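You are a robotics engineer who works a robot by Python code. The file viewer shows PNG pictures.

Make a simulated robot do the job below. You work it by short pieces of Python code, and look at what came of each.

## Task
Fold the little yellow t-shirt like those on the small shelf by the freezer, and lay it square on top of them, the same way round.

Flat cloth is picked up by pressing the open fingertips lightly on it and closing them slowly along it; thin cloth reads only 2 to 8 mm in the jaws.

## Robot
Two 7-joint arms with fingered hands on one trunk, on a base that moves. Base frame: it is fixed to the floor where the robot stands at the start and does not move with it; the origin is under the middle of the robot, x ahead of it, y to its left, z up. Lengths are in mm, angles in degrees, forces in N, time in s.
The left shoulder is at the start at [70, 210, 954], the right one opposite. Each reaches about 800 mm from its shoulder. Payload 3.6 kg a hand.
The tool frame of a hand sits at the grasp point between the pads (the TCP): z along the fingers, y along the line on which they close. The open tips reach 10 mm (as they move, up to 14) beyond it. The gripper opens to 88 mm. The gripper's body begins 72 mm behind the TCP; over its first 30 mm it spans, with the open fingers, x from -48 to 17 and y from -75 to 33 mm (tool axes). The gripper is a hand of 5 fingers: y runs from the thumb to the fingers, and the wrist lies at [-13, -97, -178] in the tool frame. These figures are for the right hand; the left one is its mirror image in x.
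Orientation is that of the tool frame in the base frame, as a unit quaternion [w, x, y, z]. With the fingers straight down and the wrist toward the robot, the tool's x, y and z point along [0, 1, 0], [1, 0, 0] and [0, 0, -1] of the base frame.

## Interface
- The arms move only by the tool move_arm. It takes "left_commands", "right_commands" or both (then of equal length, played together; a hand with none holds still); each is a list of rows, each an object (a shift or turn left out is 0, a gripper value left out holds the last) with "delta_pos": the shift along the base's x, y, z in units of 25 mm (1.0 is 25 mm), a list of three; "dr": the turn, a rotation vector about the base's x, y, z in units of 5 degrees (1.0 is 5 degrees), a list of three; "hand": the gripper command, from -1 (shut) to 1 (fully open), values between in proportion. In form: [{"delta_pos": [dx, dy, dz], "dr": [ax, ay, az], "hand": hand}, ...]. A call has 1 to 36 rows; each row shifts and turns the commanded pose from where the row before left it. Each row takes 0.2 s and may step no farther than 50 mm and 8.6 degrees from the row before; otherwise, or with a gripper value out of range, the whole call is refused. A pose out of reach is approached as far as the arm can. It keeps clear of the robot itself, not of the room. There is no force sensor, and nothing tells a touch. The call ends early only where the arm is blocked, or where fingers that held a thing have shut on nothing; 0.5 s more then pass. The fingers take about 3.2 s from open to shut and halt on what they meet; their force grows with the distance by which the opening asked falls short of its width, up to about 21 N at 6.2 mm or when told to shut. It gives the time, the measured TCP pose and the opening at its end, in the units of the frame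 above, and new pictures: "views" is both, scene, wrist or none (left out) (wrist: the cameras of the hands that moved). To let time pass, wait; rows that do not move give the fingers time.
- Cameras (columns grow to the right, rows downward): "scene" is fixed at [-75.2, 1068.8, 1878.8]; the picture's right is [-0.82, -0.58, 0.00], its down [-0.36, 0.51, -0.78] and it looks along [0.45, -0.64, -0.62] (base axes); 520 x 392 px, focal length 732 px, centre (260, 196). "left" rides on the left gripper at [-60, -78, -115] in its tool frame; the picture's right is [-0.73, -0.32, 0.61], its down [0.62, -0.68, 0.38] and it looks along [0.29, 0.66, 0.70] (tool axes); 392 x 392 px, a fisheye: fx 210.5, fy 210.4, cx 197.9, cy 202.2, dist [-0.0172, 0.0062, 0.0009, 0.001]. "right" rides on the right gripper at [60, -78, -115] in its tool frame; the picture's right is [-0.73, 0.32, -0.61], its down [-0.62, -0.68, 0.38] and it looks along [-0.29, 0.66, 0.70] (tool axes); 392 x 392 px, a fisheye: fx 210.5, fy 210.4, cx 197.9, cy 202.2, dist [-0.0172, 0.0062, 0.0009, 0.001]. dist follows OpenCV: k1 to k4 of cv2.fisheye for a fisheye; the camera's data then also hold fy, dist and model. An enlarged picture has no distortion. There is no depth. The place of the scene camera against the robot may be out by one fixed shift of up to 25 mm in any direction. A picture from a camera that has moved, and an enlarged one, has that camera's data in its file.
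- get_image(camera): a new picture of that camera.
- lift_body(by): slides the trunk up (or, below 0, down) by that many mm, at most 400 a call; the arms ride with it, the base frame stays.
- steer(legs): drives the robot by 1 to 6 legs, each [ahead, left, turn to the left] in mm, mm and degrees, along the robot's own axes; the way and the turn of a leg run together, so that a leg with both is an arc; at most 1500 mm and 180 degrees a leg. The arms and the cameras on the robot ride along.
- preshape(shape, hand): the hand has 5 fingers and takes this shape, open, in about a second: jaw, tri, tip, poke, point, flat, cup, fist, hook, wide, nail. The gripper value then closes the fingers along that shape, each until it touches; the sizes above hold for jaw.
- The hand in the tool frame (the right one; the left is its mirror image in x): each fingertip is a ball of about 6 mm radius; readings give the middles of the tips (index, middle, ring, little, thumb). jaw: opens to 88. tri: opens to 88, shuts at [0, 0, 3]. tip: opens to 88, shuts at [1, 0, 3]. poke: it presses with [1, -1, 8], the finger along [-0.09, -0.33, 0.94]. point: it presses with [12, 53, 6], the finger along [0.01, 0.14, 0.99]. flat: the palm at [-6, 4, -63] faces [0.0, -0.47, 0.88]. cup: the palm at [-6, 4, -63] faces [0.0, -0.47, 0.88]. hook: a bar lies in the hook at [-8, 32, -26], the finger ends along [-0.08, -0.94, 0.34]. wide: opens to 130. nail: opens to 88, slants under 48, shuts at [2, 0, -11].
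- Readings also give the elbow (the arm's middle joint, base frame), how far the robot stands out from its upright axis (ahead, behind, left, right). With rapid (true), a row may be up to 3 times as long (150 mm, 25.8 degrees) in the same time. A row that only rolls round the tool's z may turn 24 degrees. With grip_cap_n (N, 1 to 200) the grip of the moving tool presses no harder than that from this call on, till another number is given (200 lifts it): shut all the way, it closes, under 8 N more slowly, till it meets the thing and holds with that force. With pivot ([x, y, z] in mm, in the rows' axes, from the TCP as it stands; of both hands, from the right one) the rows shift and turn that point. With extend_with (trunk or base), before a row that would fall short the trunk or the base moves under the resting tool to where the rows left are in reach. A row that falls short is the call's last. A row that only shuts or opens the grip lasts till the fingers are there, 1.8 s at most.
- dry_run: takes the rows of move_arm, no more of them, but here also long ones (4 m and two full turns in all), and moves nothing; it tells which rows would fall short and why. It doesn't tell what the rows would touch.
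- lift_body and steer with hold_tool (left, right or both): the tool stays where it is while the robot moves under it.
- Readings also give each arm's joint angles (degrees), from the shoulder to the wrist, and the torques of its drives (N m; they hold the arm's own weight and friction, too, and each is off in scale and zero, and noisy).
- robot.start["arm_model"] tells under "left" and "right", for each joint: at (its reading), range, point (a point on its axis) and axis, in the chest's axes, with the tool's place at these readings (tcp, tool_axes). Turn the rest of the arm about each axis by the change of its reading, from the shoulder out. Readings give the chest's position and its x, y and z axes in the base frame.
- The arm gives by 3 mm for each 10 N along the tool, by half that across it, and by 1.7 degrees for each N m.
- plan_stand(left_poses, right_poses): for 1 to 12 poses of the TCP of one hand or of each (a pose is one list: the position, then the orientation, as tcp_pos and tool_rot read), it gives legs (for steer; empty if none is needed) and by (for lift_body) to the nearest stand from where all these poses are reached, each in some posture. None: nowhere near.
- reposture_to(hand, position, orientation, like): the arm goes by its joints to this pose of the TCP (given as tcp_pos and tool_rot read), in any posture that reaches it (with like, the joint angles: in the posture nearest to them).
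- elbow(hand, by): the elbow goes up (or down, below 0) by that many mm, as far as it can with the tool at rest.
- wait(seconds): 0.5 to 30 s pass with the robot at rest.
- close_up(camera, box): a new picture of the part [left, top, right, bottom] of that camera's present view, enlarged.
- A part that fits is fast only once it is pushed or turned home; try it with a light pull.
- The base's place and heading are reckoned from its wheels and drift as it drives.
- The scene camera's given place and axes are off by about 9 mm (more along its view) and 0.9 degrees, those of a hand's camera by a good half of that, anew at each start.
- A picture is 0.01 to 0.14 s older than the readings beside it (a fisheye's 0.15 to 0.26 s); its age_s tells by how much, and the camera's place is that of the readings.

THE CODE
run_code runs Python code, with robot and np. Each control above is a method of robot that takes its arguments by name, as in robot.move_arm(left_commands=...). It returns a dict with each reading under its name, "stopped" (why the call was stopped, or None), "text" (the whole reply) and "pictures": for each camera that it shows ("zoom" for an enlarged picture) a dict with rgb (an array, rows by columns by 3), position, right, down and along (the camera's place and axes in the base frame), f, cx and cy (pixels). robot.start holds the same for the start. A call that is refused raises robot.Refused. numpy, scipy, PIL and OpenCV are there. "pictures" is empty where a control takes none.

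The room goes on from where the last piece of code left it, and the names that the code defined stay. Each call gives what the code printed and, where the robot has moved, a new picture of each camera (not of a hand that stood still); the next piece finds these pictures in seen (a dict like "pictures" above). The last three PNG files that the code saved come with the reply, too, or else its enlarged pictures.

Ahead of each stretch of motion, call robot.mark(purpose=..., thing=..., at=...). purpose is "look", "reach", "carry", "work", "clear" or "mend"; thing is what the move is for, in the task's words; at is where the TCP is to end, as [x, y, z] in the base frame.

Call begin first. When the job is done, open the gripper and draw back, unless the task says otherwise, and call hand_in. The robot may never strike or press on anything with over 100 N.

Request:
begin()

```text
The code runs in /workdir/runs/start0.
t: 0.0
left_tcp_pos: [452.4, 253.6, 1175.8]
left_tool_rot: [0.0, 0.706, 0.708, 0.0]
left_finger_gap: 87.7
left_shape: jaw
left_fingertips: [[-4.9, 49.0, 2.7], [9.0, 49.7, 3.6], [23.2, 50.3, 0.9], [35.6, 48.2, -15.6], [0.6, -49.5, 1.2]]
left_joint angles: [-5.8, 145.3, 39.4, 80.6, 130.1, -80.9, 25.4]
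left_joint torques: [7.19, 4.65, 2.83, -3.89, -0.21, 0.42, 0.06]
left_elbow: [119.0, 370.0, 1213.0]
right_tcp_pos: [526.7, -213.0, 1088.2]
right_tool_rot: [0.0, 0.707, 0.707, 0.0]
right_finger_gap: 87.7
right_shape: jaw
right_fingertips: [[4.5, 48.9, 2.2], [-8.8, 50.3, 3.2], [-22.7, 49.9, -0.3], [-36.2, 47.8, -15.1], [-0.1, -49.8, 0.7]]
right_joint angles: [157.4, 36.2, -131.2, 86.5, -63.2, 71.4, -143.0]
right_joint torques: [8.71, -4.2, 3.55, -3.54, -0.38, -0.37, -0.09]
right_elbow: [188.0, -374.0, 1187.0]
trunk travel left (down, up): [-489.0, 451.0]
robot x, y, heading: [-1.6, -0.2, -0.3]
stands out: [590.0, 270.0, 450.0, 450.0]
chest position: [2.0, 0.1, 953.6]
chest axes: [[1.0, 0.0, -0.002], [0.0, 1.0, -0.0001], [0.002, 0.0001, 1.0]]
at 0 s; pictures: scene, right, left
```

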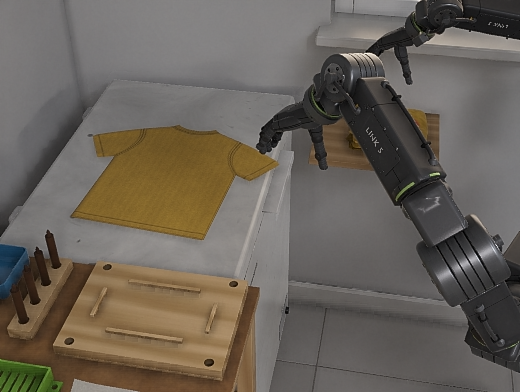

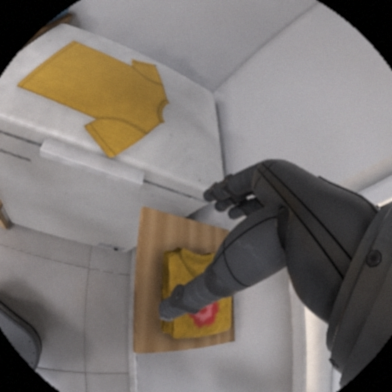

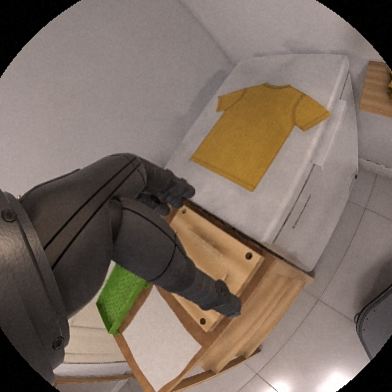

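```python
from PIL import Image
import json
S=robot.start
print(S.keys())
for k,p in S['pictures'].items():
    print(k,{a:(b if a!='rgb' else b.shape) for a,b in p.items()})
print(json.dumps(S['arm_model'],default=str)[:3000])
z1=robot.close_up(camera='right',box=[130,200,270,360])
z2=robot.close_up(camera='scene',box=[290,90,460,200])
z3=robot.close_up(camera='scene',box=[50,90,310,260])
```

```text
dict_keys(['stopped', 'text', 't', 'left_tcp_pos', 'left_tool_rot', 'left_finger_gap', 'left_shape', 'left_fingertips', 'left_joint angles', 'left_joint torques', 'left_elbow', 'right_tcp_pos', 'right_tool_rot', 'right_finger_gap', 'right_shape', 'right_fingertips', 'right_joint angles', 'right_joint torques', 'right_elbow', 'trunk travel left (down, up)', 'robot x, y, heading', 'stands out', 'chest position', 'chest axes', 'pictures', 'arm_model'])
scene {'position': array([ -75.2, 1068.8, 1878.8]), 'right': array([-0.8161, -0.5779,  0.    ]), 'down': array([-0.3596,  0.5079, -0.7828]), 'along': array([ 0.4523, -0.6388, -0.6223]), 'f': 731.5, 'cx': 260.0, 'cy': 196.0, 'age_s': 0.098, 'rgb': (392, 520, 3)}
right {'position': array([ 448.1, -153.2, 1203.2]), 'right': array([ 0.3248, -0.7248,  0.6077]), 'down': array([-0.6808, -0.6251, -0.3818]), 'along': array([ 0.6566, -0.2897, -0.6964]), 'f': 210.5, 'cx': 197.9, 'cy': 202.2, 'fy': 210.4, 'dist': array([-0.0172,  0.0062,  0.0009,  0.001 ]), 'model': 'fisheye', 'age_s': 0.214, 'rgb': (392, 392, 3)}
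left {'position': array([ 374.7,  192.8, 1291.5]), 'right': array([-0.3219, -0.7276, -0.6058]), 'down': array([-0.6837,  0.6213, -0.3828]), 'along': array([ 0.6549,  0.2909, -0.6975]), 'f': 210.5, 'cx': 197.9, 'cy': 202.2, 'fy': 210.4, 'dist': array([-0.0172,  0.0062,  0.0009,  0.001 ]), 'model': 'fisheye', 'age_s': 0.158, 'rgb': (392, 392, 3)}
{"left": {"at": [-5.77, 145.27, 39.36, 80.64, 130.13, -80.85, 25.39], "range": [[-66.0, 170.0], [-23.0, 147.0], [-147.0, 147.0], [2.0, 144.0], [-164.0, 164.0], [-81.0, 81.0], [-172.0, 172.0]], "point": [[68.1, 142.3, 0.3], [68.1, 210.2, 0.3], [75.5, 262.6, 75.6], [116.3, 369.8, 259.5], [190.1, 349.3, 320.0], [350.0, 265.8, 401.8], [383.2, 265.9, 357.9]], "axis": [[0.0, -1.0, -0.0001], [0.9951, 0.0, -0.0985], [-0.0809, -0.5697, -0.8179], [0.5877, 0.6355, -0.5008], [-0.8075, 0.4216, -0.4126], [-0.3397, -0.9041, -0.259], [-0.6045, -0.0011, 0.7966]], "slides": [false, false, false, false, false, false, false], "tcp": [447.5, 253.4, 224.3], "tool_axes": [[-0.0021, 1.0, -0.0002], [1.0, 0.0021, 0.0033], [0.0033, -0.0002, -1.0]]}, "right": {"at": [157.39, 36.17, -131.18, 86.52, -63.19, 71.39, -143.02], "range": [[-66.0, 170.0], [-23.0, 147.0], [-147.0, 147.0], [2.0, 144.0], [-164.0, 164.0], [-81.0, 81.0], [-172.0, 172.0]], "point": [[68.1, -142.4, 0.3], [68.1, -210.4, 0.3], [96.5, -264.7, 68.9], [185.5, -373.7, 233.7], [267.2, -338.8, 274.0], [424.7, -225.8, 314.3], [458.0, -225.8, 270.5]], "axis": [[0.0, -1.0, -0.0001], [0.9239, 0.0, -0.3826], [0.3089, -0.5903, 0.7458], [-0.5467, 0.5314, 0.647], [0.7956, 0.5707, 0.2035], [-0.4797, 0.7984, -0.3639], [0.6047, 0.0003, -0.7964]], "slides": [false, false, false, false, false, false, false], "tcp": [522.3, -213.1, 136.8], "tool_axes": [[-0.0007, 1.0, -0.0002], [1.0, 0.0007, 0.0037], [0.0037, -0.0002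, -1.0]]}}
at 0 s; pictures: 002_zoom.png, 003_zoom.png, 004_zoom.png
```

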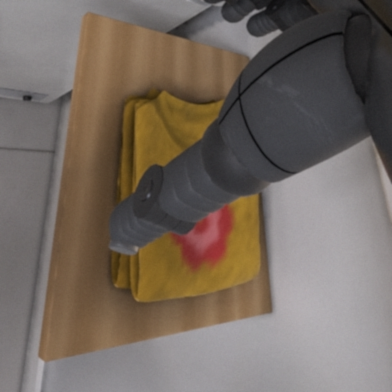

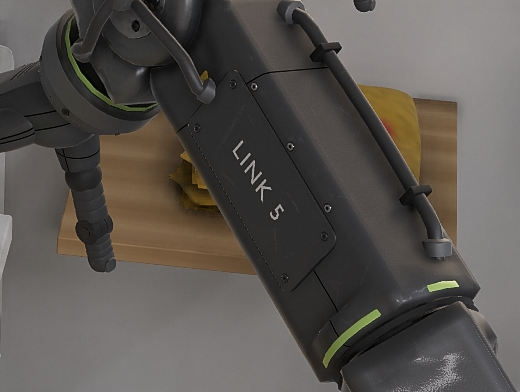

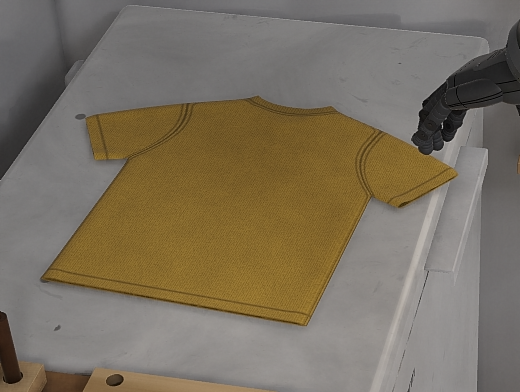

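```python
import cv2
from scipy.spatial.transform import Rotation as R
def ray(p,u,v):
    if p.get('model')=='fisheye':
        K=np.array([[p['f'],0,p['cx']],[0,p['fy'],p['cy']],[0,0,1]])
        x,y=cv2.fisheye.undistortPoints(np.array([[[u,v]]],float),K,np.array(p['dist'],float))[0,0]
    else:
        x=(u-p['cx'])/p['f'];y=(v-p['cy'])/p.get('fy',p['f'])
    d=x*np.array(p['right'])+y*np.array(p['down'])+np.array(p['along'])
    return np.array(p['position'],float),d/np.linalg.norm(d)
def onz(p,u,v,z):
    o,d=ray(p,u,v);return o+d*(z-o[2])/d[2]
def proj(p,X):
    X=np.atleast_2d(np.array(X,float))-p['position']
    c=np.stack([X@p['right'],X@p['down'],X@p['along']],1)
    if p.get('model')=='fisheye':
        r=np.hypot(c[:,0],c[:,1]);th=np.arctan2(r,c[:,2]);k=p['dist']
        td=th*(1+k[0]*th**2+k[1]*th**4+k[2]*th**6+k[3]*th**8)
        s=td/np.maximum(r,1e-9)
        return np.stack([p['cx']+p['f']*c[:,0]*s,p['cy']+p['fy']*c[:,1]*s],1)
    return np.stack([p['cx']+p['f']*c[:,0]/c[:,2],p['cy']+p['f']*c[:,1]/c[:,2]],1)
def tri(rays):
    A=np.zeros((3,3));b=np.zeros(3)
    for o,d in rays:
        M=np.eye(3)-np.outer(d,d);A+=M;b+=M@o
    X=np.linalg.solve(A,b)
    return X,[float(np.linalg.norm(np.cross(X-o,d))) for o,d in rays]
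def save(p,name,scale=2):
    im=p['rgb'] if isinstance(p,dict) else p
    Image.fromarray(cv2.resize(im,None,fx=scale,fy=scale,interpolation=cv2.INTER_CUBIC)).save(name)
zs=z3['pictures']['zoom'];zshelf=z1['pictures']['zoom']
zl=robot.close_up(camera='left',box=[180,50,350,220])['pictures']['zoom']
zr=robot.close_up(camera='right',box=[10,10,190,190])['pictures']['zoom']
print({a:b for a,b in zl.items() if a!='rgb'})
save(zl,'a.png');save(zr,'b.png');save(zs,'c.png')
```

```text
{'position': array([ 374.7,  192.8, 1291.5]), 'right': array([-0.3219, -0.7276, -0.6058]), 'down': array([-0.6837,  0.6213, -0.3828]), 'along': array([ 0.6549,  0.2909, -0.6975]), 'f': 304.5, 'cx': 32.0, 'cy': 359.9, 'age_s': 0.158}
at 0 s; pictures: a.png, b.png, c.png
```

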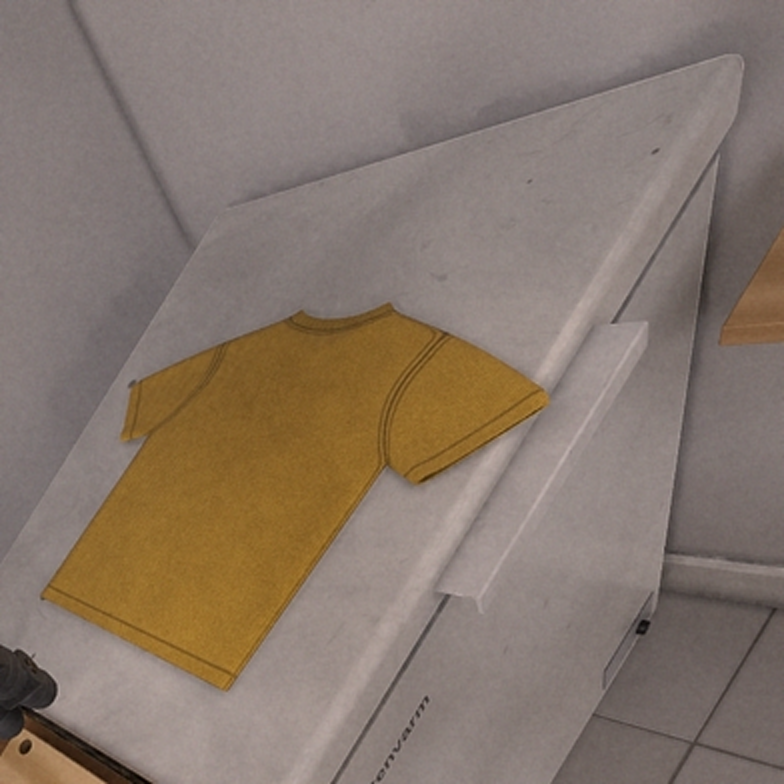

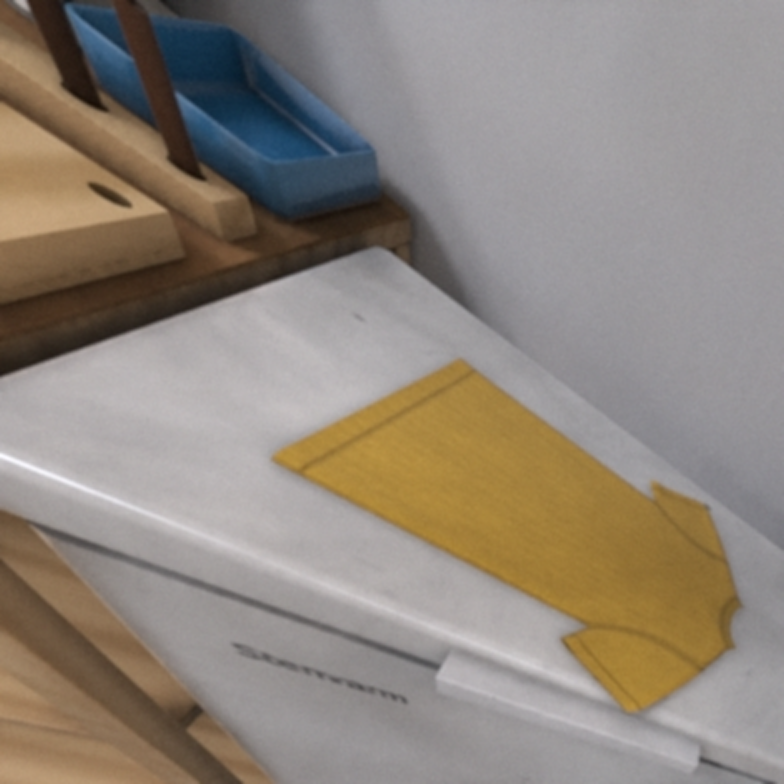

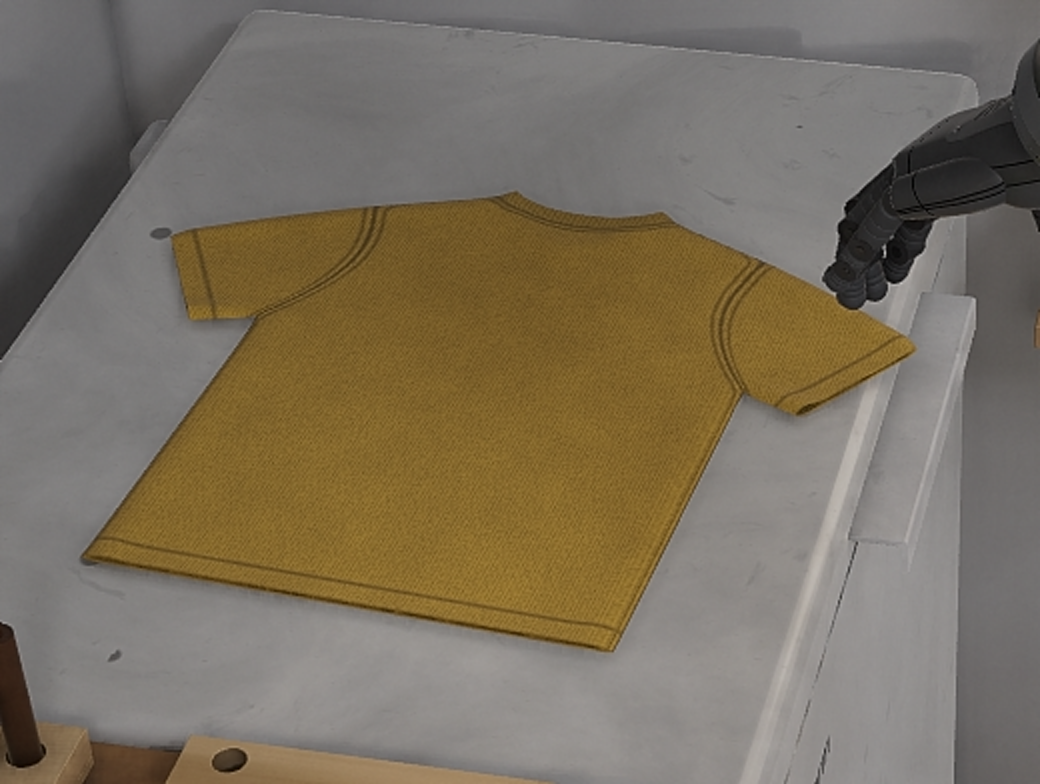

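```python
pts={
'hemN':((612,652),(229,691),(273,458)),
'hemF':((82,557),(41,599),(462,358)),
'slN_top':((915,349),(550,399),(633,713)),
'slN_bot':((797,415),(415,486),(561,638)),
'pitN':((744,393),(387,464),(588,624)),
'colN':((664,212),(390,302),(733,647)),
'colF':((516,191),(301,309),(741,606)),
'slF_top':((171,236),(134,383),(708,507)),
'slF_bot':((190,320),(120,442),(654,482)),
}
P={}
for k,(s,l,r) in pts.items():
    rs=[ray(zs,s[0]/2,s[1]/2),ray(zl,l[0]/2,l[1]/2),ray(zr,r[0]/2,r[1]/2)]
    X,e=tri(rs);X2,e2=tri(rs[1:]);X3,e3=tri(rs[:2])
    P[k]=X
    print(k,X.round(),np.round(e,1),'| LR',X2.round(),np.round(e2,1),'| SL',X3.round(),np.round(e3,1))
```

```text
hemN [678. 219. 864.] [5.  6.9 4.4] | LR [687. 226. 852.] [0.1 0.1] | SL [668. 224. 876.] [2. 2.]
hemF [951. 326. 864.] [4.9 7.  4.5] | LR [967. 337. 850.] [0.4 0.4] | SL [941. 329. 873.] [3.3 3.3]
slN_top [699. -84. 869.] [ 9.4 10.8  4.6] | LR [715. -84. 852.] [0. 0.] | SL [665. -46. 911.] [3.6 3.6]
slN_bot [714.  10. 871.] [ 8.5 11.1  5.1] | LR [731.  14. 853.] [0.2 0.2] | SL [688.  35. 903.] [2.4 2.4]
pitN [751.   9. 871.] [7.1 9.3 4.6] | LR [767.  12. 856.] [0.4 0.4] | SL [727.  30. 897.] [1.6 1.6]
colN [ 895. -105.  875.] [6.4 9.3 4.1] | LR [ 916. -106.  858.] [0.9 0.9] | SL [867. -79. 902.] [2.5 2.5]
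colF [985. -70. 875.] [6.3 9.  4.7] | LR [1008.  -70.  858.] [1.3 1.3] | SL [961. -51. 896.] [3.1 3.1]
slF_top [1134.   81.  868.] [4.4 7.6 4.2] | LR [1159.   85.  854.] [0.2 0.2] | SL [1117.   90.  880.] [2.5 2.5]
slF_bot [1060.  140.  869.] [5.2 9.6 5.6] | LR [1089.  147.  851.] [0.8 0.8] | SL [1040.  150.  883.] [2.6 2.6]
at 0 s; pictures: none, as the robot has not moved
```

```python
zsh_r=robot.close_up(camera='right',box=[120,195,280,365])['pictures']['zoom']
zsh_l=robot.close_up(camera='left',box=[332,50,392,130])['pictures']['zoom']
zsh_s=robot.close_up(camera='scene',box=[295,85,455,205])['pictures']['zoom']
save(zsh_r,'a.png');save(zsh_l,'b.png');save(zsh_s,'c.png')
```

```text
at 0 s; pictures: a.png, b.png, c.png
```

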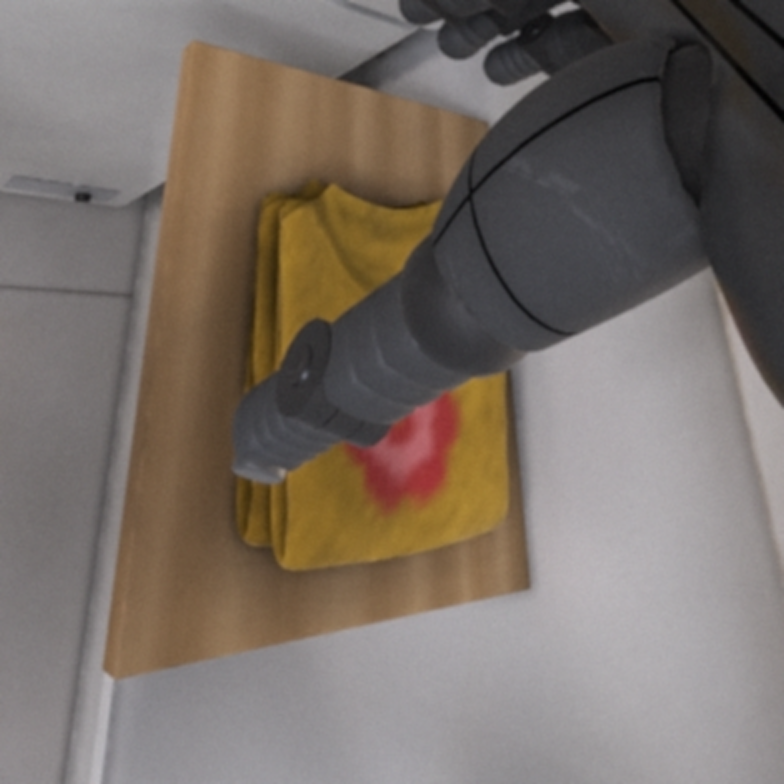

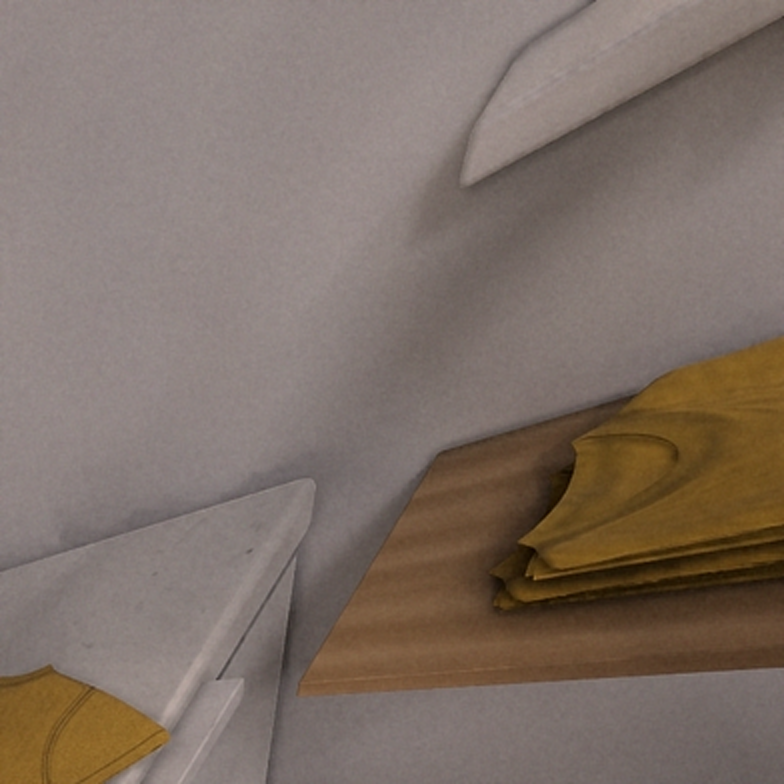

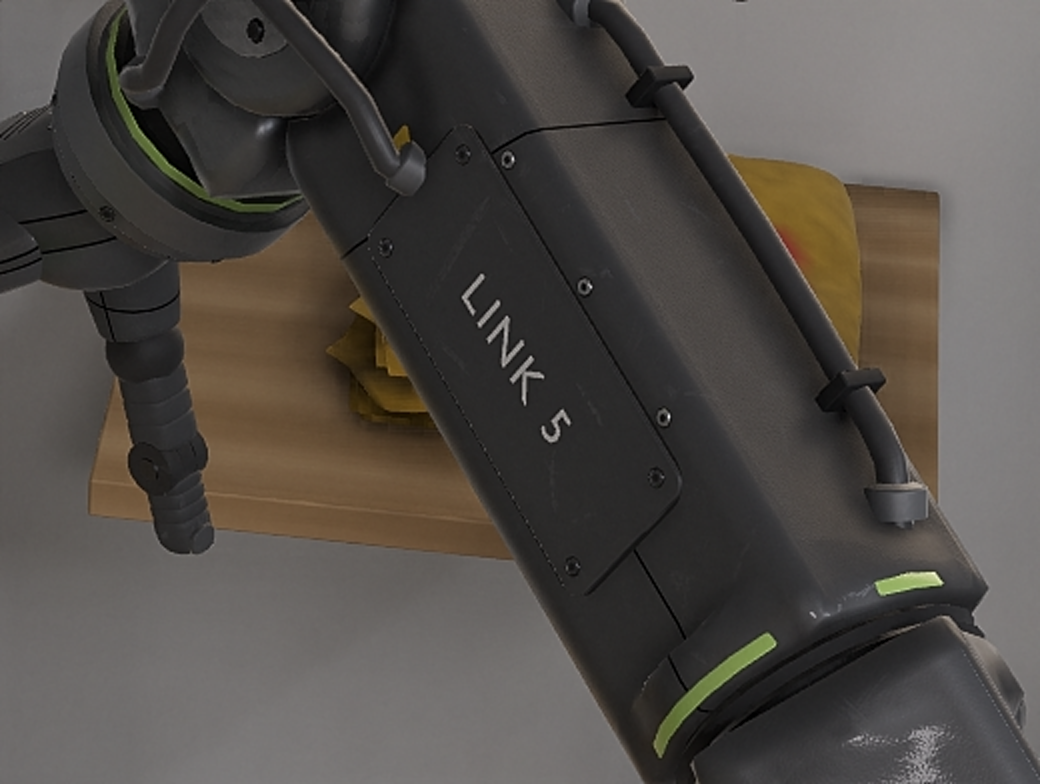

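```python
from scipy.optimize import least_squares
def corr(p,dx,rv):
    q=dict(p);M=R.from_rotvec(np.radians(rv)).as_matrix()
    q['position']=np.array(p['position'])+dx
    for k in('right','down','along'):q[k]=M@np.array(p[k])
    return q
obs=[] # name, cam, pic, uv
for k,(s,l,r) in pts.items():
    obs+= [(k,'s',zs,np.array(s)/2),(k,'l',zl,np.array(l)/2),(k,'r',zr,np.array(r)/2)]
obs+=[('shA','r',zsh_r,np.array((196,41))/2),('shA','l',zsh_l,np.array((301,683))/2),('shA','s',zsh_s,np.array((90,480))/2),
('shC','r',zsh_r,np.array((530,588))/2),('shC','s',zsh_s,np.array((939,192))/2),
('spot1','s',zs,np.array((799,127))/2),('spot1','l',zl,np.array((529,181))/2),
('spot2','s',zs,np.array((114,656))/2),('spot2','r',zr,np.array((359,317))/2),
('hd1','s',zs,np.array((975,298))/2),('hd1','l',zl,np.array((647,322))/2),
('hd2','s',zs,np.array((909,543))/2),('hd2','l',zl,np.array((478,598))/2),('hd2','r',zr,np.array((437,674))/2),
('stc','r',zsh_r,np.array((333,183))/2),('stc','l',zsh_l,np.array((518,543))/2),('stc','s',zsh_s,np.array((349,308))/2),
]
names=sorted(set(o[0] for o in obs))
X0={n:tri([ray(o[2],*o[3]) for o in obs if o[0]==n])[0] for n in names}
def res(x,ret=False):
    c={'s':(x[0:3],x[3:6]),'l':(x[6:9],x[9:12]),'r':(x[12:15],x[15:18])}
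    Xs={n:x[18+3*i:21+3*i] for i,n in enumerate(names)}
    r=[]
    for n,cam,p,uv in obs:
        r+=list((proj(corr(p,*c[cam]),Xs[n])[0]-uv)/0.8)
    if ret:return c,Xs,np.array(r).reshape(-1,2)
    r+=list(x[0:3]/14)+list(x[3:6]/0.55)+list(x[6:9]/3)+list(x[9:12]/0.3)+list(x[12:15]/3)+list(x[15:18]/0.3)
    zz=[Xs[n][2] for n in pts]
    r+=list((np.array(zz)-np.mean(zz))/1.5)
    return np.array(r)
sol=least_squares(res,np.concatenate([np.zeros(18)]+[X0[n] for n in names]),loss='soft_l1')
C,XS,rr=res(sol.x,True)
print({k:(v[0].round(1),v[1].round(2)) for k,v in C.items()})
for n in names:print(n,XS[n].round(1),[ (o[1],rr[i].round(1).tolist()) for i,o in enumerate(obs) if o[0]==n])
```

```text
{'s': (array([  1.2,   4.8, -16.7]), array([ 0.06, -0.29,  0.64])), 'l': (array([0.7, 0.2, 0.6]), array([0.09, 0.1 , 0.1 ])), 'r': (array([-0.8, -0.4, -0.1]), array([ 0.27,  0.04, -0.17]))}
colF [1016.1  -71.4  852.9] [('s', [-0.2, 0.3]), ('l', [0.3, 0.4]), ('r', [0.9, 0.2])]
colN [ 924.7 -107.8  852.4] [('s', [0.2, 0.3]), ('l', [-0.3, 0.2]), ('r', [1.4, 0.2])]
hd1 [ 730.1 -168.5  831.5] [('s', [0.0, 0.0]), ('l', [-0.0, -0.0])]
hd2 [630.1  47.4 830.2] [('s', [-1.0, -0.3]), ('l', [0.7, 0.1]), ('r', [-0.4, 0.3])]
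hemF [969.2 337.8 851.7] [('s', [0.2, 0.4]), ('l', [-0.7, -1.7]), ('r', [0.1, -0.2])]
hemN [689.1 229.6 851.2] [('s', [0.5, -0.2]), ('l', [-1.4, 0.2]), ('r', [0.2, -0.1])]
pitN [769.1  13.2 852.4] [('s', [0.0, -0.3]), ('l', [-0.4, 0.5]), ('r', [0.1, 0.8])]
shA [ 709.2 -207.   796.7] [('r', [0.0, 0.0]), ('l', [-0.5, -0.5]), ('s', [0.2, 0.1])]
shC [ 531.4 -584.3  799.6] [('r', [-0.0, -0.0]), ('s', [0.0, -0.0])]
slF_bot [1083.   148.   852.2] [('s', [-0.4, -0.2]), ('l', [1.2, -0.3]), ('r', [-2.0, 0.2])]
slF_top [1161.    88.2  851.1] [('s', [0.0, -1.4]), ('l', [0.0, 0.6]), ('r', [-1.3, 0.0])]
slN_bot [730.7  14.7 853.2] [('s', [-0.7, 0.8]), ('l', [1.1, -0.4]), ('r', [0.0, -0.1])]
slN_top [715.6 -82.8 850.6] [('s', [0.1, -1.0]), ('l', [0.1, 0.4]), ('r', [-0.3, -0.4])]
spot1 [ 918.8 -241.7  850.1] [('s', [-0.0, -0.1]), ('l', [0.0, 0.1])]
spot2 [899.1 380.9 848.4] [('s', [0.2, 0.4]), ('r', [0.8, -0.7])]
stc [ 666.3 -325.3  828.8] [('r', [-0.1, 0.1]), ('l', [-0.2, -0.5]), ('s', [0.0, 0.2])]
at 0 s; pictures: none, as the robot has not moved
```

```python
def cc(p,cam): return corr(p,*C[cam])
def ortho(p,org,ex,w,h,z,res=1.0,grid=50):
    # image right = ex (unit xy), image up = ex rotated +90 ; org = bottom-left
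    ex=np.array(ex,float);ey=np.array([-ex[1],ex[0]])
    W,H=int(w/res),int(h/res)
    a,b=np.meshgrid(np.arange(W)*res,(H-1-np.arange(H))*res)
    X=np.stack([org[0]+a*ex[0]+b*ey[0],org[1]+a*ex[1]+b*ey[1],np.full_like(a,z,dtype=float)],-1).reshape(-1,3)
    uv=proj(p,X).reshape(H,W,2).astype(np.float32)
    im=cv2.remap(np.ascontiguousarray(p['rgb']),uv[...,0]-0.5,uv[...,1]-0.5,cv2.INTER_CUBIC)
    return im
hm=(XS['hemN']+XS['hemF'])/2;cm=(XS['colN']+XS['colF'])/2
ax=(cm-hm)[:2];print('len',np.linalg.norm(ax),np.degrees(np.arctan2(ax[1],ax[0])));ax/=np.linalg.norm(ax)
lat=np.array([-ax[1],ax[0]]) # toward the far side
print(hm,ax,lat)
for n in pts: print(n,round((XS[n]-hm)[:2]@ax,1),round((XS[n]-hm)[:2]@lat,1))
rc=cc(zsh_r,'r');lc=cc(zsh_l,'l');sc=cc(zsh_s,'s')
shB=onz(rc,117/2,679/2,798);shD=onz(lc,440/2,453/2,798)
print('shelf',XS['shA'],shB,XS['shC'],shD)
d=(XS['shA']-shB)[:2];print(np.linalg.norm(d),np.degrees(np.arctan2(d[1],d[0])))
for nm,(u,v) in dict(botfront=(285,570),botback=(508,520),topfront=(281,213),col=(333,183)).items(): print(nm,onz(rc,u/2,v/2,826).round())
e=d/np.linalg.norm(d);n_=np.array([-e[1],e[0]])
org=shB[:2]-30*e-300*n_
ims=[ortho(p,org,e,420,340,828,0.6) for p in (rc,lc,sc)]
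save(ims[0],'a.png',1);save(ims[1],'b.png',1);save(ims[2],'c.png',1)
```

```text
len 399.138467285486 -69.27763019395474
[829.147986   283.72830872 851.43337306] [ 0.35384004 -0.93530595] [0.93530595 0.35384004]
hemN 1.0 -150.2
hemF -1.0 150.2
slN_top 302.6 -235.9
slN_bot 216.8 -187.3
pitN 231.8 -151.9
colN 399.9 -49.2
colF 398.3 49.2
slF_top 300.3 241.2
slF_bot 216.8 189.4
shelf [ 709.18358038 -206.95731171  796.65916172] [ 417.80282546 -341.07845811  798.        ] [ 531.42179513 -584.34865706  799.55192333] [ 820.2139621  -447.63635677  798.        ]
320.7666227166411 24.716385809010443
botfront [ 478. -388.  826.]
botback [ 552. -529.  826.]
topfront [ 631. -303.  826.]
col [ 668. -327.  826.]
at 0 s; pictures: a.png, b.png, c.png
```

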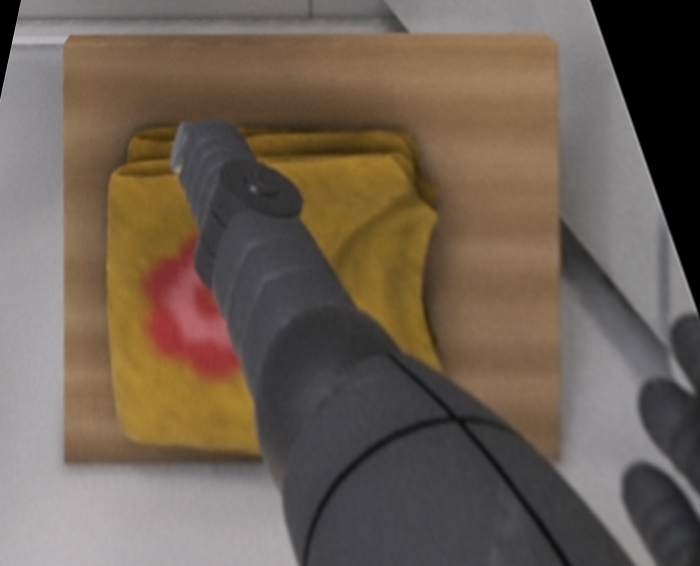

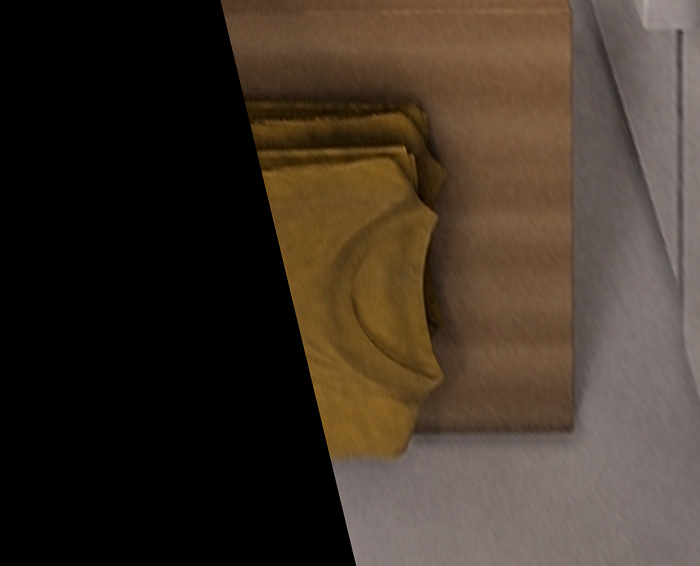

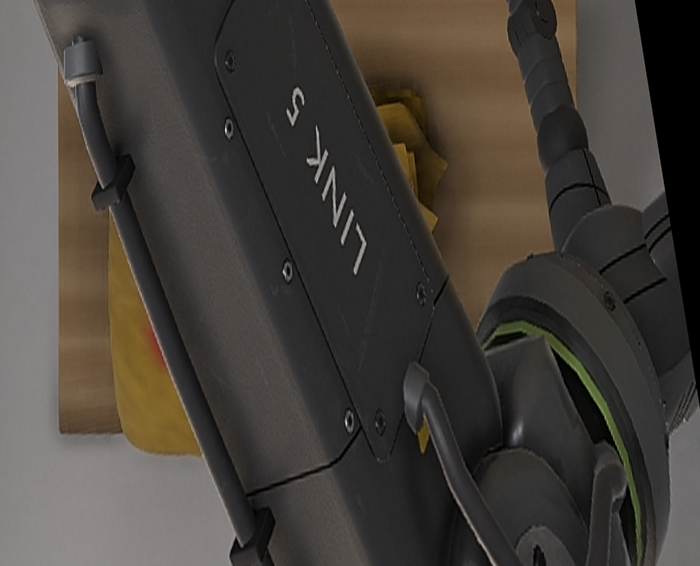

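```python
L0=cc(S['pictures']['left'],'l');R0=cc(S['pictures']['right'],'r');S0=cc(S['pictures']['scene'],'s')
def gridim(im,org,ex,res,step=100):
    im=im.copy();H,W=im.shape[:2]
    for a in np.arange(np.ceil(org[0]/step)*step,org[0]+W*res,step):
        u=int((a-org[0])/res);cv2.line(im,(u,0),(u,H),(0,255,255),1);cv2.putText(im,str(int(a)),(u+2,12),0,0.4,(255,0,0),1)
    for b in np.arange(np.ceil(org[1]/step)*step,org[1]+H*res,step):
        v=int(H-1-(b-org[1])/res);cv2.line(im,(0,v),(W,v),(0,255,255),1);cv2.putText(im,str(int(b)),(2,v-2),0,0.4,(255,0,0),1)
    return im
save(L0,'a.png',2.5);save(R0,'b.png',2.5);save(S0,'c.png',2)
```

```text
at 0 s; pictures: a.png, b.png, c.png
```

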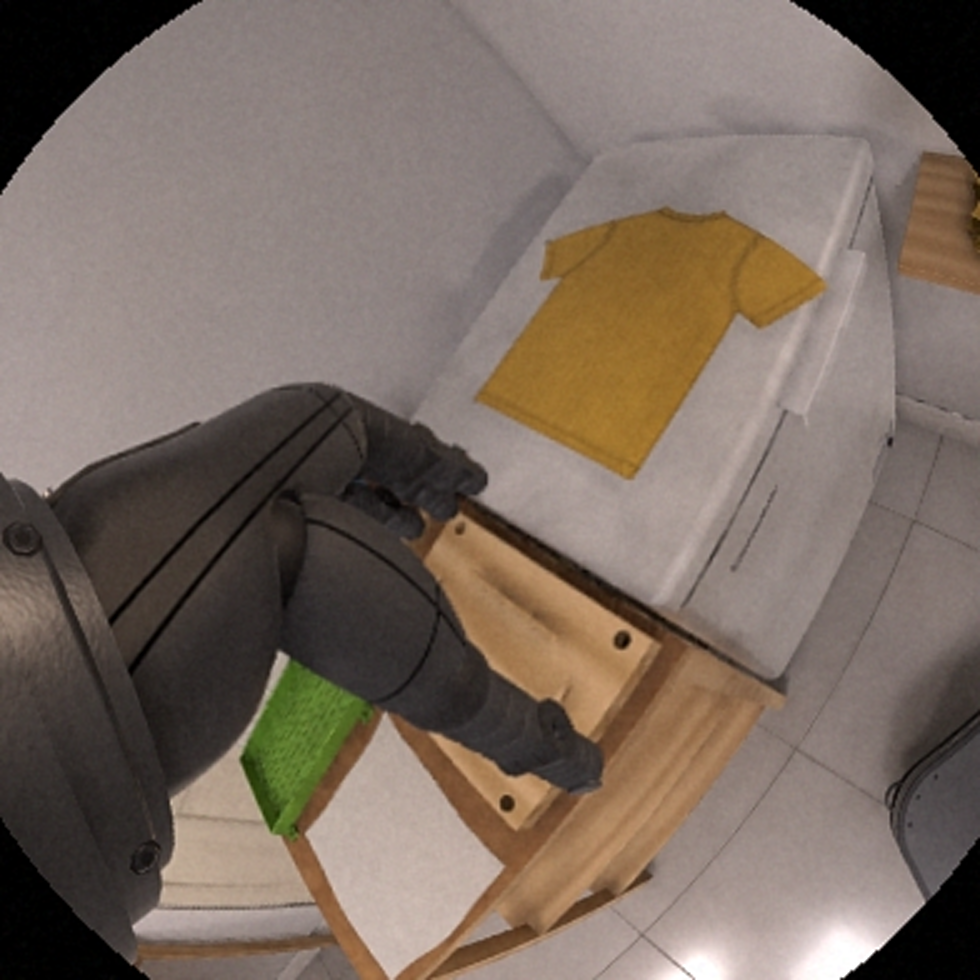

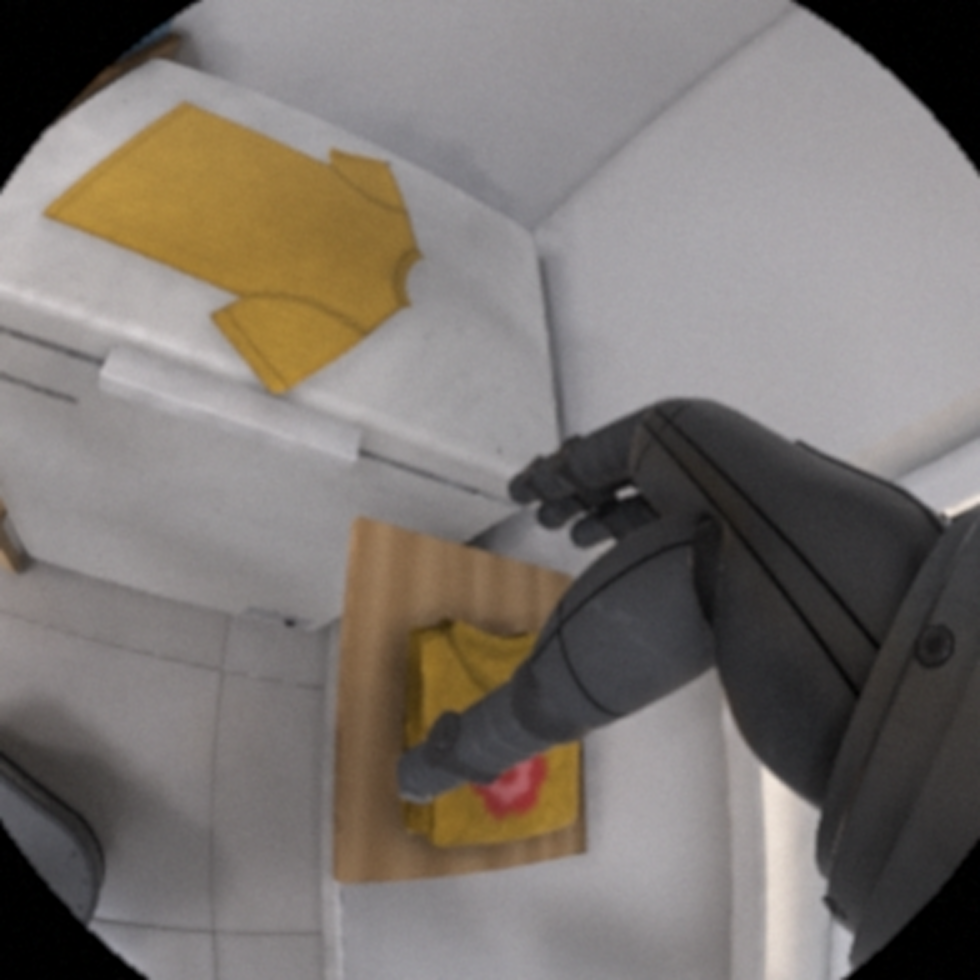

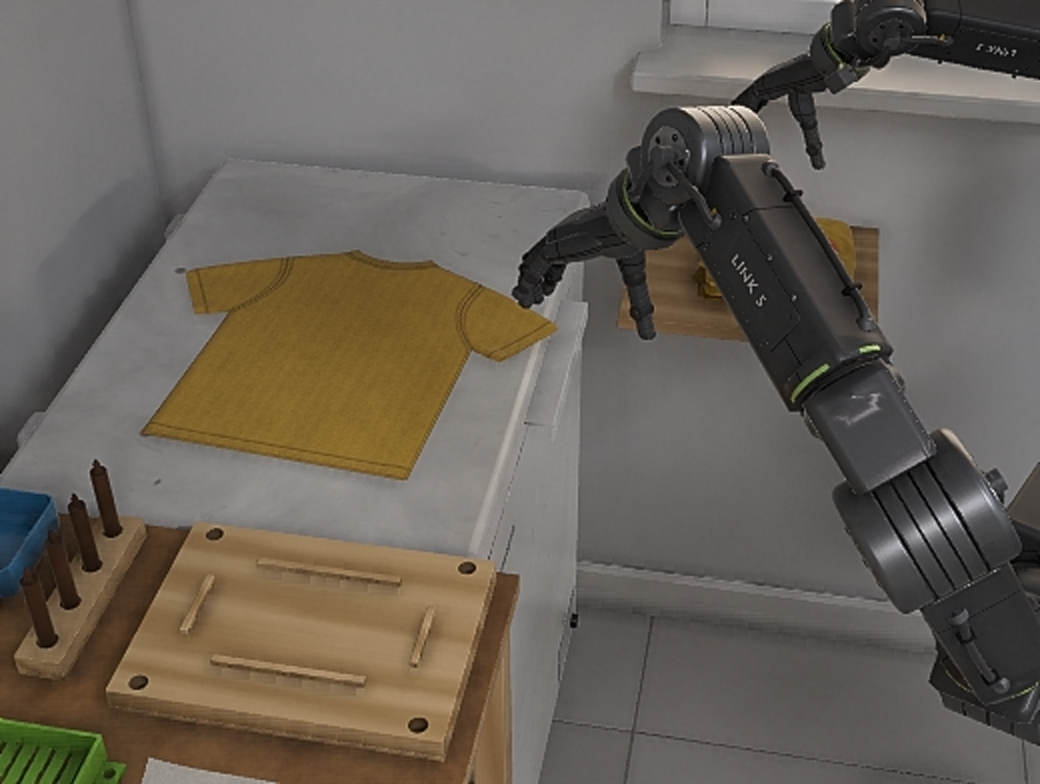

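```python
th=np.radians(24.7);eF=np.array([np.cos(th),np.sin(th)]);eL=np.array([-np.sin(th),np.cos(th)])
def room(X):return np.array([X[:2]@eF,X[:2]@eL,X[2]]).round()
def T(*a):
    X,e=tri([ray(p,u/s,v/s) for p,u,v,s in a]);return X,np.round(e,1)
for n in XS:print(n,room(XS[n]))
X,e=T((S0,517,574,2),(L0,697,640,2.5));print('table corner',room(X),e)
X,e=T((S0,467,567,2),(L0,622,639,2.5));print('board hole',room(X),e)
X,e=T((S0,417,724,2),(L0,507,803,2.5));print('board hole2',room(X),e)
X,e=T((S0,632,90,2),(lc,465,186,2));print('sill bottom corner',room(X),e)
X,e=T((S0,228,159,2),(L0,597,155,2.5),(R0,533,235,2.5));print('frz back right',room(X),e)
X,e=T((S0,585,190,2),(L0,866,140,2.5));print('frz front right',room(X),e)
print('frz front left',room(onz(L0,672/2.5,598/2.5,848)),'back left',room(onz(R0,160/2.5,58/2.5,850)))
for z in(30,150,250):
    print('base',z,[onz(L0,u/2.5,v/2.5,z).round() for u,v in((978,712),(905,775),(890,810),(925,895))],[onz(R0,u/2.5,v/2.5,z).round() for u,v in((0,752),(85,820),(104,870),(92,915))])
print('floor',room(onz(L0,780/2.5,700/2.5,0)),room(onz(R0,322/2.5,690/2.5,0)),room(onz(R0,300/2.5,632/2.5,0)))
print('pegs',[room(onz(S0,u/2,v/2,910)) for u,v in((112,532),(48,645))])
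```

```text
colF [ 893. -489.  853.]
colN [ 795. -484.  852.]
hd1 [ 593. -458.  831.]
hd2 [ 592. -220.  830.]
hemF [1022.  -98.  852.]
hemN [722. -79. 851.]
pitN [ 704. -309.  852.]
shA [ 558. -484.  797.]
shC [ 239. -753.  800.]
slF_bot [1046. -318.  852.]
slF_top [1092. -405.  851.]
slN_bot [ 670. -292.  853.]
slN_top [ 616. -374.  851.]
spot1 [ 734. -604.  850.]
spot2 [976. -30. 848.]
stc [ 469. -574.  829.]
table corner [582.  22. 840.] [2.9 2.9]
board hole [626.  56. 876.] [0.2 0.2]
board hole2 [626. 245. 876.] [0.5 0.5]
sill bottom corner [ 579. -710.  995.] [0. 0.]
frz back right [1144. -680.  847.] [ 7.5 15.3  8.6]
frz front right [ 635. -696.  846.] [2.7 2.7]
frz front left [619.   2. 848.] back left [1130.    5.  850.]
base 30 [array([207., -71.,  30.]), array([200., 138.,  30.]), array([152., 203.,  30.]), array([-76., 220.,  30.])] [array([207.,  73.,  30.]), array([ 204., -143.,   30.]), array([ 131., -223.,   30.]), array([  23., -242.,   30.])]
base 150 [array([223., -45., 150.]), array([217., 143., 150.]), array([173., 202., 150.]), array([-33., 218., 150.])] [array([231.,  50., 150.]), array([ 229., -144.,  150.]), array([ 163., -216.,  150.]), array([  67., -233.,  150.])]
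base 250 [array([236., -25., 250.]), array([231., 148., 250.]), array([191., 201., 250.]), array([  3., 215., 250.])] [array([252.,  30., 250.]), array([ 250., -145.,  250.]), array([ 190., -210.,  250.]), array([ 103., -225.,  250.])]
floor [601.  47.   0.] [ 504. -732.    0.] [ 634. -664.    0.]
pegs [array([955., 107., 910.]), array([951., 249., 910.])]
at 0 s; pictures: none, as the robot has not moved
```

```python
AM=S['arm_model']
def rotm(a,t):
    K=np.array([[0,-a[2],a[1]],[a[2],0,-a[0]],[-a[1],a[0],0]]);return np.eye(3)+np.sin(t)*K+(1-np.cos(t))*K@K
ARM={h:dict(at=np.array(AM[h]['at']),rg=np.array(AM[h]['range']),pt=np.array(AM[h]['point']),ax=np.array([np.array(a)/np.linalg.norm(a) for a in AM[h]['axis']]),tcp=np.array(AM[h]['tcp']),Rm=np.array(AM[h]['tool_axes']).T) for h in('left','right')}
def fk(h,q):
    A=ARM[h];Rm=np.eye(3);t=np.zeros(3);P_=[];Ax=[]
    for i in range(7):
        P_.append(Rm@A['pt'][i]+t);Ax.append(Rm@A['ax'][i])
        M=rotm(A['ax'][i],np.radians(q[i]-A['at'][i]));t=Rm@(A['pt'][i]-M@A['pt'][i])+t;Rm=Rm@M
    return Rm@A['tcp']+t,Rm@A['Rm'],np.array(P_),np.array(Ax)
def ik(h,p,Rt,q0,it=60):
    A=ARM[h];q=np.array(q0,float);lo=A['rg'][:,0]+1;hi=A['rg'][:,1]-1
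    for _ in range(it):
        x,Rm,P_,Ax=fk(h,q)
        e=np.r_[p-x,200*R.from_matrix(Rt@Rm.T).as_rotvec()]
        if np.linalg.norm(e)<0.3:break
        J=np.vstack([np.cross(Ax,x-P_).T,200*Ax.T])
        act=np.ones(7,bool)
        for k in range(3):
            Jm=J*act;dq=np.degrees(Jm.T@np.linalg.solve(Jm@Jm.T+100*np.eye(6),e))
            bad=((q<=lo+1e-6)&(dq<0))|((q>=hi-1e-6)&(dq>0))
            if not (bad&act).any():break
            act&=~bad
        m=np.abs(dq).max()
        if m>12:dq*=12/m
        q=np.clip(q+dq,lo,hi)
    x,Rm,P_,Ax=fk(h,q)
    return q,np.linalg.norm(np.r_[p-x,200*R.from_matrix(Rt@Rm.T).as_rotvec()]),P_
Rdown=np.array([[0,1,0],[1,0,0],[0,0,-1]],float).T
def Rtool(yaw,pitch=0,roll=0):
    # yaw: heading of tool y (deg); pitch>0: fingers tilt toward +y(tool heading); roll>0: fingers tilt to the left of heading
    return R.from_euler('z',yaw,degrees=True).as_matrix()@R.from_euler('y',-pitch,degrees=True).as_matrix()@R.from_euler('x',roll,degrees=True).as_matrix()@Rdown
A0=np.degrees(np.arctan2(lat[1],lat[0]))
def sh(a,l,z):return np.r_[hm[:2]+a*ax+l*lat,z]
def rm(F,L,z):return np.r_[F*eF+L*eL,z]
def tochest(stand,p,Rt):
    x,y,hd,zc=stand;M=R.from_euler('z',-hd,degrees=True).as_matrix()
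    return M@(p-np.array([x,y,zc])),M@Rt
def chain(h,stand,poses,q0,verbose=True):
    q=np.array(q0,float);x,Rm,_,_=fk(h,q);out=[]
    for nm,p,Rt in poses:
        pc,Rc=tochest(stand,p,Rt);rv=R.from_matrix(Rc@Rm.T).as_rotvec()
        n=max(1,int(max(np.linalg.norm(pc-x)/50,np.degrees(np.linalg.norm(rv))/10)))
        worst=0
        for k in range(1,n+1):
            q,e,P_=ik(h,x+(pc-x)*k/n,R.from_rotvec(rv*k/n).as_matrix()@Rm,q);worst=max(worst,e)
        x,Rm=pc,Rc
        el=R.from_euler('z',stand[2],degrees=True).apply(P_[3])+[stand[0],stand[1],stand[3]]
        out.append((e,worst))
        if verbose:print('  ',h,nm,'err %.1f worst %.1f'%(e,worst),q.round(),'elbow',room(el))
    return out
posL=[('nhem',sh(20,-130,858),Rtool(A0)),('nhem2',sh(20,-30,870),Rtool(A0)),('fhem',sh(20,130,858),Rtool(A0)),('fhem2',sh(20,30,870),Rtool(A0)),('half0',sh(20,-55,860),Rtool(A0-90)),('half1',sh(200,-55,1020),Rtool(A0-90)),('half2',sh(370,-55,870),Rtool(A0-90))]
posR=[('nsl',sh(285,-205,858),Rtool(A0)),('nsl1',sh(285,-85,970),Rtool(A0)),('nsl2',sh(285,40,870),Rtool(A0)),('fsl',sh(285,208,858),Rtool(A0)),('fsl2',sh(285,-40,870),Rtool(A0)),('half0',sh(20,55,860),Rtool(A0+90)),('half1',sh(200,55,1020),Rtool(A0+90)),('half2',sh(370,55,870),Rtool(A0+90))]
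for zc in(954,1060,1160):
    st=(*rm(320,-200,0)[:2],24.7,zc);print(zc)
    chain('left',st,posL,ARM['left']['at']);chain('right',st,posR,ARM['right']['at'])
```

```text
954
   left nhem err 0.0 worst 0.1 [-33. 146.  48. 135.  80. -55.  94.] elbow [ 550.  164. 1167.]
   left nhem2 err 0.3 worst 0.3 [-50. 146.  60. 112.  81. -60.  77.] elbow [ 604.  161. 1114.]
   left fhem err 61.1 worst 61.1 [-65. 146.  65.  88.  78. -47.  59.] elbow [ 637.  160. 1058.]
   left fhem2 err 6.8 worst 31.9 [-65. 146.  73.  99.  76. -66.  66.] elbow [ 636.  159. 1061.]
   left half0 err 0.0 worst 0.2 [-65. 140.  69.  93. 138. -61. -55.] elbow [ 620.  189. 1052.]
   left half1 err 126.5 worst 126.5 [-56. 146.  83.  89. 132. -52. -25.] elbow [ 615.  158. 1101.]
   left half2 err 206.7 worst 206.7 [-65. 146.  75. 118. 106. -19.  -7.] elbow [ 636.  158. 1062.]
   right nsl err 41.0 worst 41.0 [ 162.   39. -139.  143.  -82.   59.  -90.] elbow [ 485. -588. 1187.]
   right nsl1 err 0.0 worst 5.1 [ 163.   40. -137.  121.  -76.   61. -110.] elbow [ 480. -592. 1185.]
   right nsl2 err 0.1 worst 0.1 [ 140.   31. -142.  103.  -89.   46. -111.] elbow [ 580. -554. 1148.]
   right fsl err 0.0 worst 0.0 [ 110.   14. -129.   41.  -69.   51. -151.] elbow [ 678. -464. 1043.]
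   right fsl2 err 0.2 worst 0.2 [ 151.   35. -146.  122.  -94.   47.  -98.] elbow [ 535. -571. 1172.]
   right half0 err 145.2 worst 145.2 [ 114.   21. -112.   83.  -85.   36. -171.] elbow [ 663. -494. 1066.]
   right half1 err 140.5 worst 140.5 [  99.   33.  -62.   92.  -89.   80. -171.] elbow [ 652. -558. 1013.]
   right half2 err 159.6 worst 160.1 [ 138.   50. -146.  114. -105.   21. -171.] elbow [ 544. -636. 1095.]
1060
   left nhem err 0.3 worst 0.3 [-56. 146.  48. 137.  53. -62. 110.] elbow [ 619.  164. 1195.]
   left nhem2 err 0.4 worst 0.4 [-65. 146.  58. 115.  61. -58.  89.] elbow [ 637.  161. 1160.]
   left fhem err 83.6 worst 83.6 [-65. 146.  51.  94.  67. -33.  74.] elbow [ 638.  163. 1157.]
   left fhem2 err 24.3 worst 51.8 [-65. 146.  56. 105.  65. -48.  80.] elbow [ 638.  162. 1159.]
   left half0 err 0.1 worst 12.5 [-65. 145.  49.  95. 149. -44. -70.] elbow [ 634.  169. 1155.]
   left half1 err 75.9 worst 75.9 [-65. 146.  79. 104. 128. -42. -31.] elbow [ 635.  158. 1170.]
   left half2 err 230.6 worst 230.6 [-65. 146.  67. 120. 101. -18.  -7.] elbow [ 637.  160. 1164.]
   right nsl err 56.2 worst 56.2 [ 140.   28. -146.  143. -111.   53.  -65.] elbow [ 584. -540. 1260.]
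   right nsl1 err 0.1 worst 28.1 [ 155.   38. -145.  132.  -98.   51.  -91.] elbow [ 517. -585. 1279.]
   right nsl2 err 0.1 worst 0.1 [ 128.   30. -146.  106. -110.   40.  -92.] elbow [ 618. -548. 1212.]
   right fsl err 0.0 worst 0.0 [ 102.   15. -132.   45.  -75.   41. -143.] elbow [ 688. -468. 1104.]
   right fsl2 err 0.2 worst 0.2 [ 134.   36. -146.  125. -120.   48.  -78.] elbow [ 591. -575. 1223.]
   right half0 err 149.3 worst 149.3 [ 117.   12. -133.   82.  -86.   15. -171.] elbow [ 668. -456. 1180.]
   right half1 err 151.4 worst 161.6 [ 121.   46. -109.  104.  -93.   45. -171.] elbow [ 593. -612. 1172.]
   right half2 err 137.0 worst 137.0 [ 123.   50. -146.  109. -117.   13. -171.] elbow [ 576. -636. 1154.]
1160
   left nhem err 29.0 worst 29.0 [-65. 146.  37. 134.  32. -53. 119.] elbow [ 637.  167. 1251.]
   left nhem2 err 43.0 worst 43.0 [-65. 146.  40. 117.  43. -41. 105.] elbow [ 637.  166. 1253.]
   left fhem err 128.3 worst 128.3 [-65. 146.  40. 100.  43. -28. 100.] elbow [ 637.  166. 1253.]
   left fhem2 err 66.8 worst 95.2 [-65. 146.  40. 109.  47. -34.  98.] elbow [ 637.  166. 1253.]
   left half0 err 40.4 worst 57.0 [-65. 146.  34. 102. 163. -24. -89.] elbow [ 637.  168. 1250.]
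   left half1 err 85.1 worst 85.1 [-65. 146.  66. 110. 127. -29. -36.] elbow [ 637.  160. 1264.]
   left half2 err 268.0 worst 268.0 [-65. 146.  59. 123.  91. -14.  -2.] elbow [ 637.  161. 1261.]
   right nsl err 32.2 worst 35.1 [ 108.   32. -146.  143. -149.   72.  -47.] elbow [ 651. -559. 1223.]
   right nsl1 err 0.1 worst 17.8 [ 136.   38. -146.  135. -124.   53.  -72.] elbow [ 579. -588. 1324.]
   right nsl2 err 0.1 worst 0.1 [ 113.   28. -145.  102. -129.   39.  -77.] elbow [ 653. -542. 1248.]
   right fsl err 0.3 worst 0.3 [  89.   11. -132.   35.  -76.   33. -144.] elbow [ 693. -449. 1137.]
   right fsl2 err 0.0 worst 0.1 [ 116.   34. -146.  121. -140.   50.  -65.] elbow [ 635. -569. 1253.]
   right half0 err 127.1 worst 127.1 [ 108.    2. -144.   75.  -87.    1. -171.] elbow [ 687. -407. 1236.]
   right half1 err 57.9 worst 104.3 [ 116.   21. -146.   67. -163.  -54.  -98.] elbow [ 661. -504. 1269.]
   right half2 err 60.1 worst 68.7 [  84.   26. -146.   25. -163.  -80. -114.] elbow [ 667. -532. 1109.]
at 0 s; pictures: none, as the robot has not moved
```

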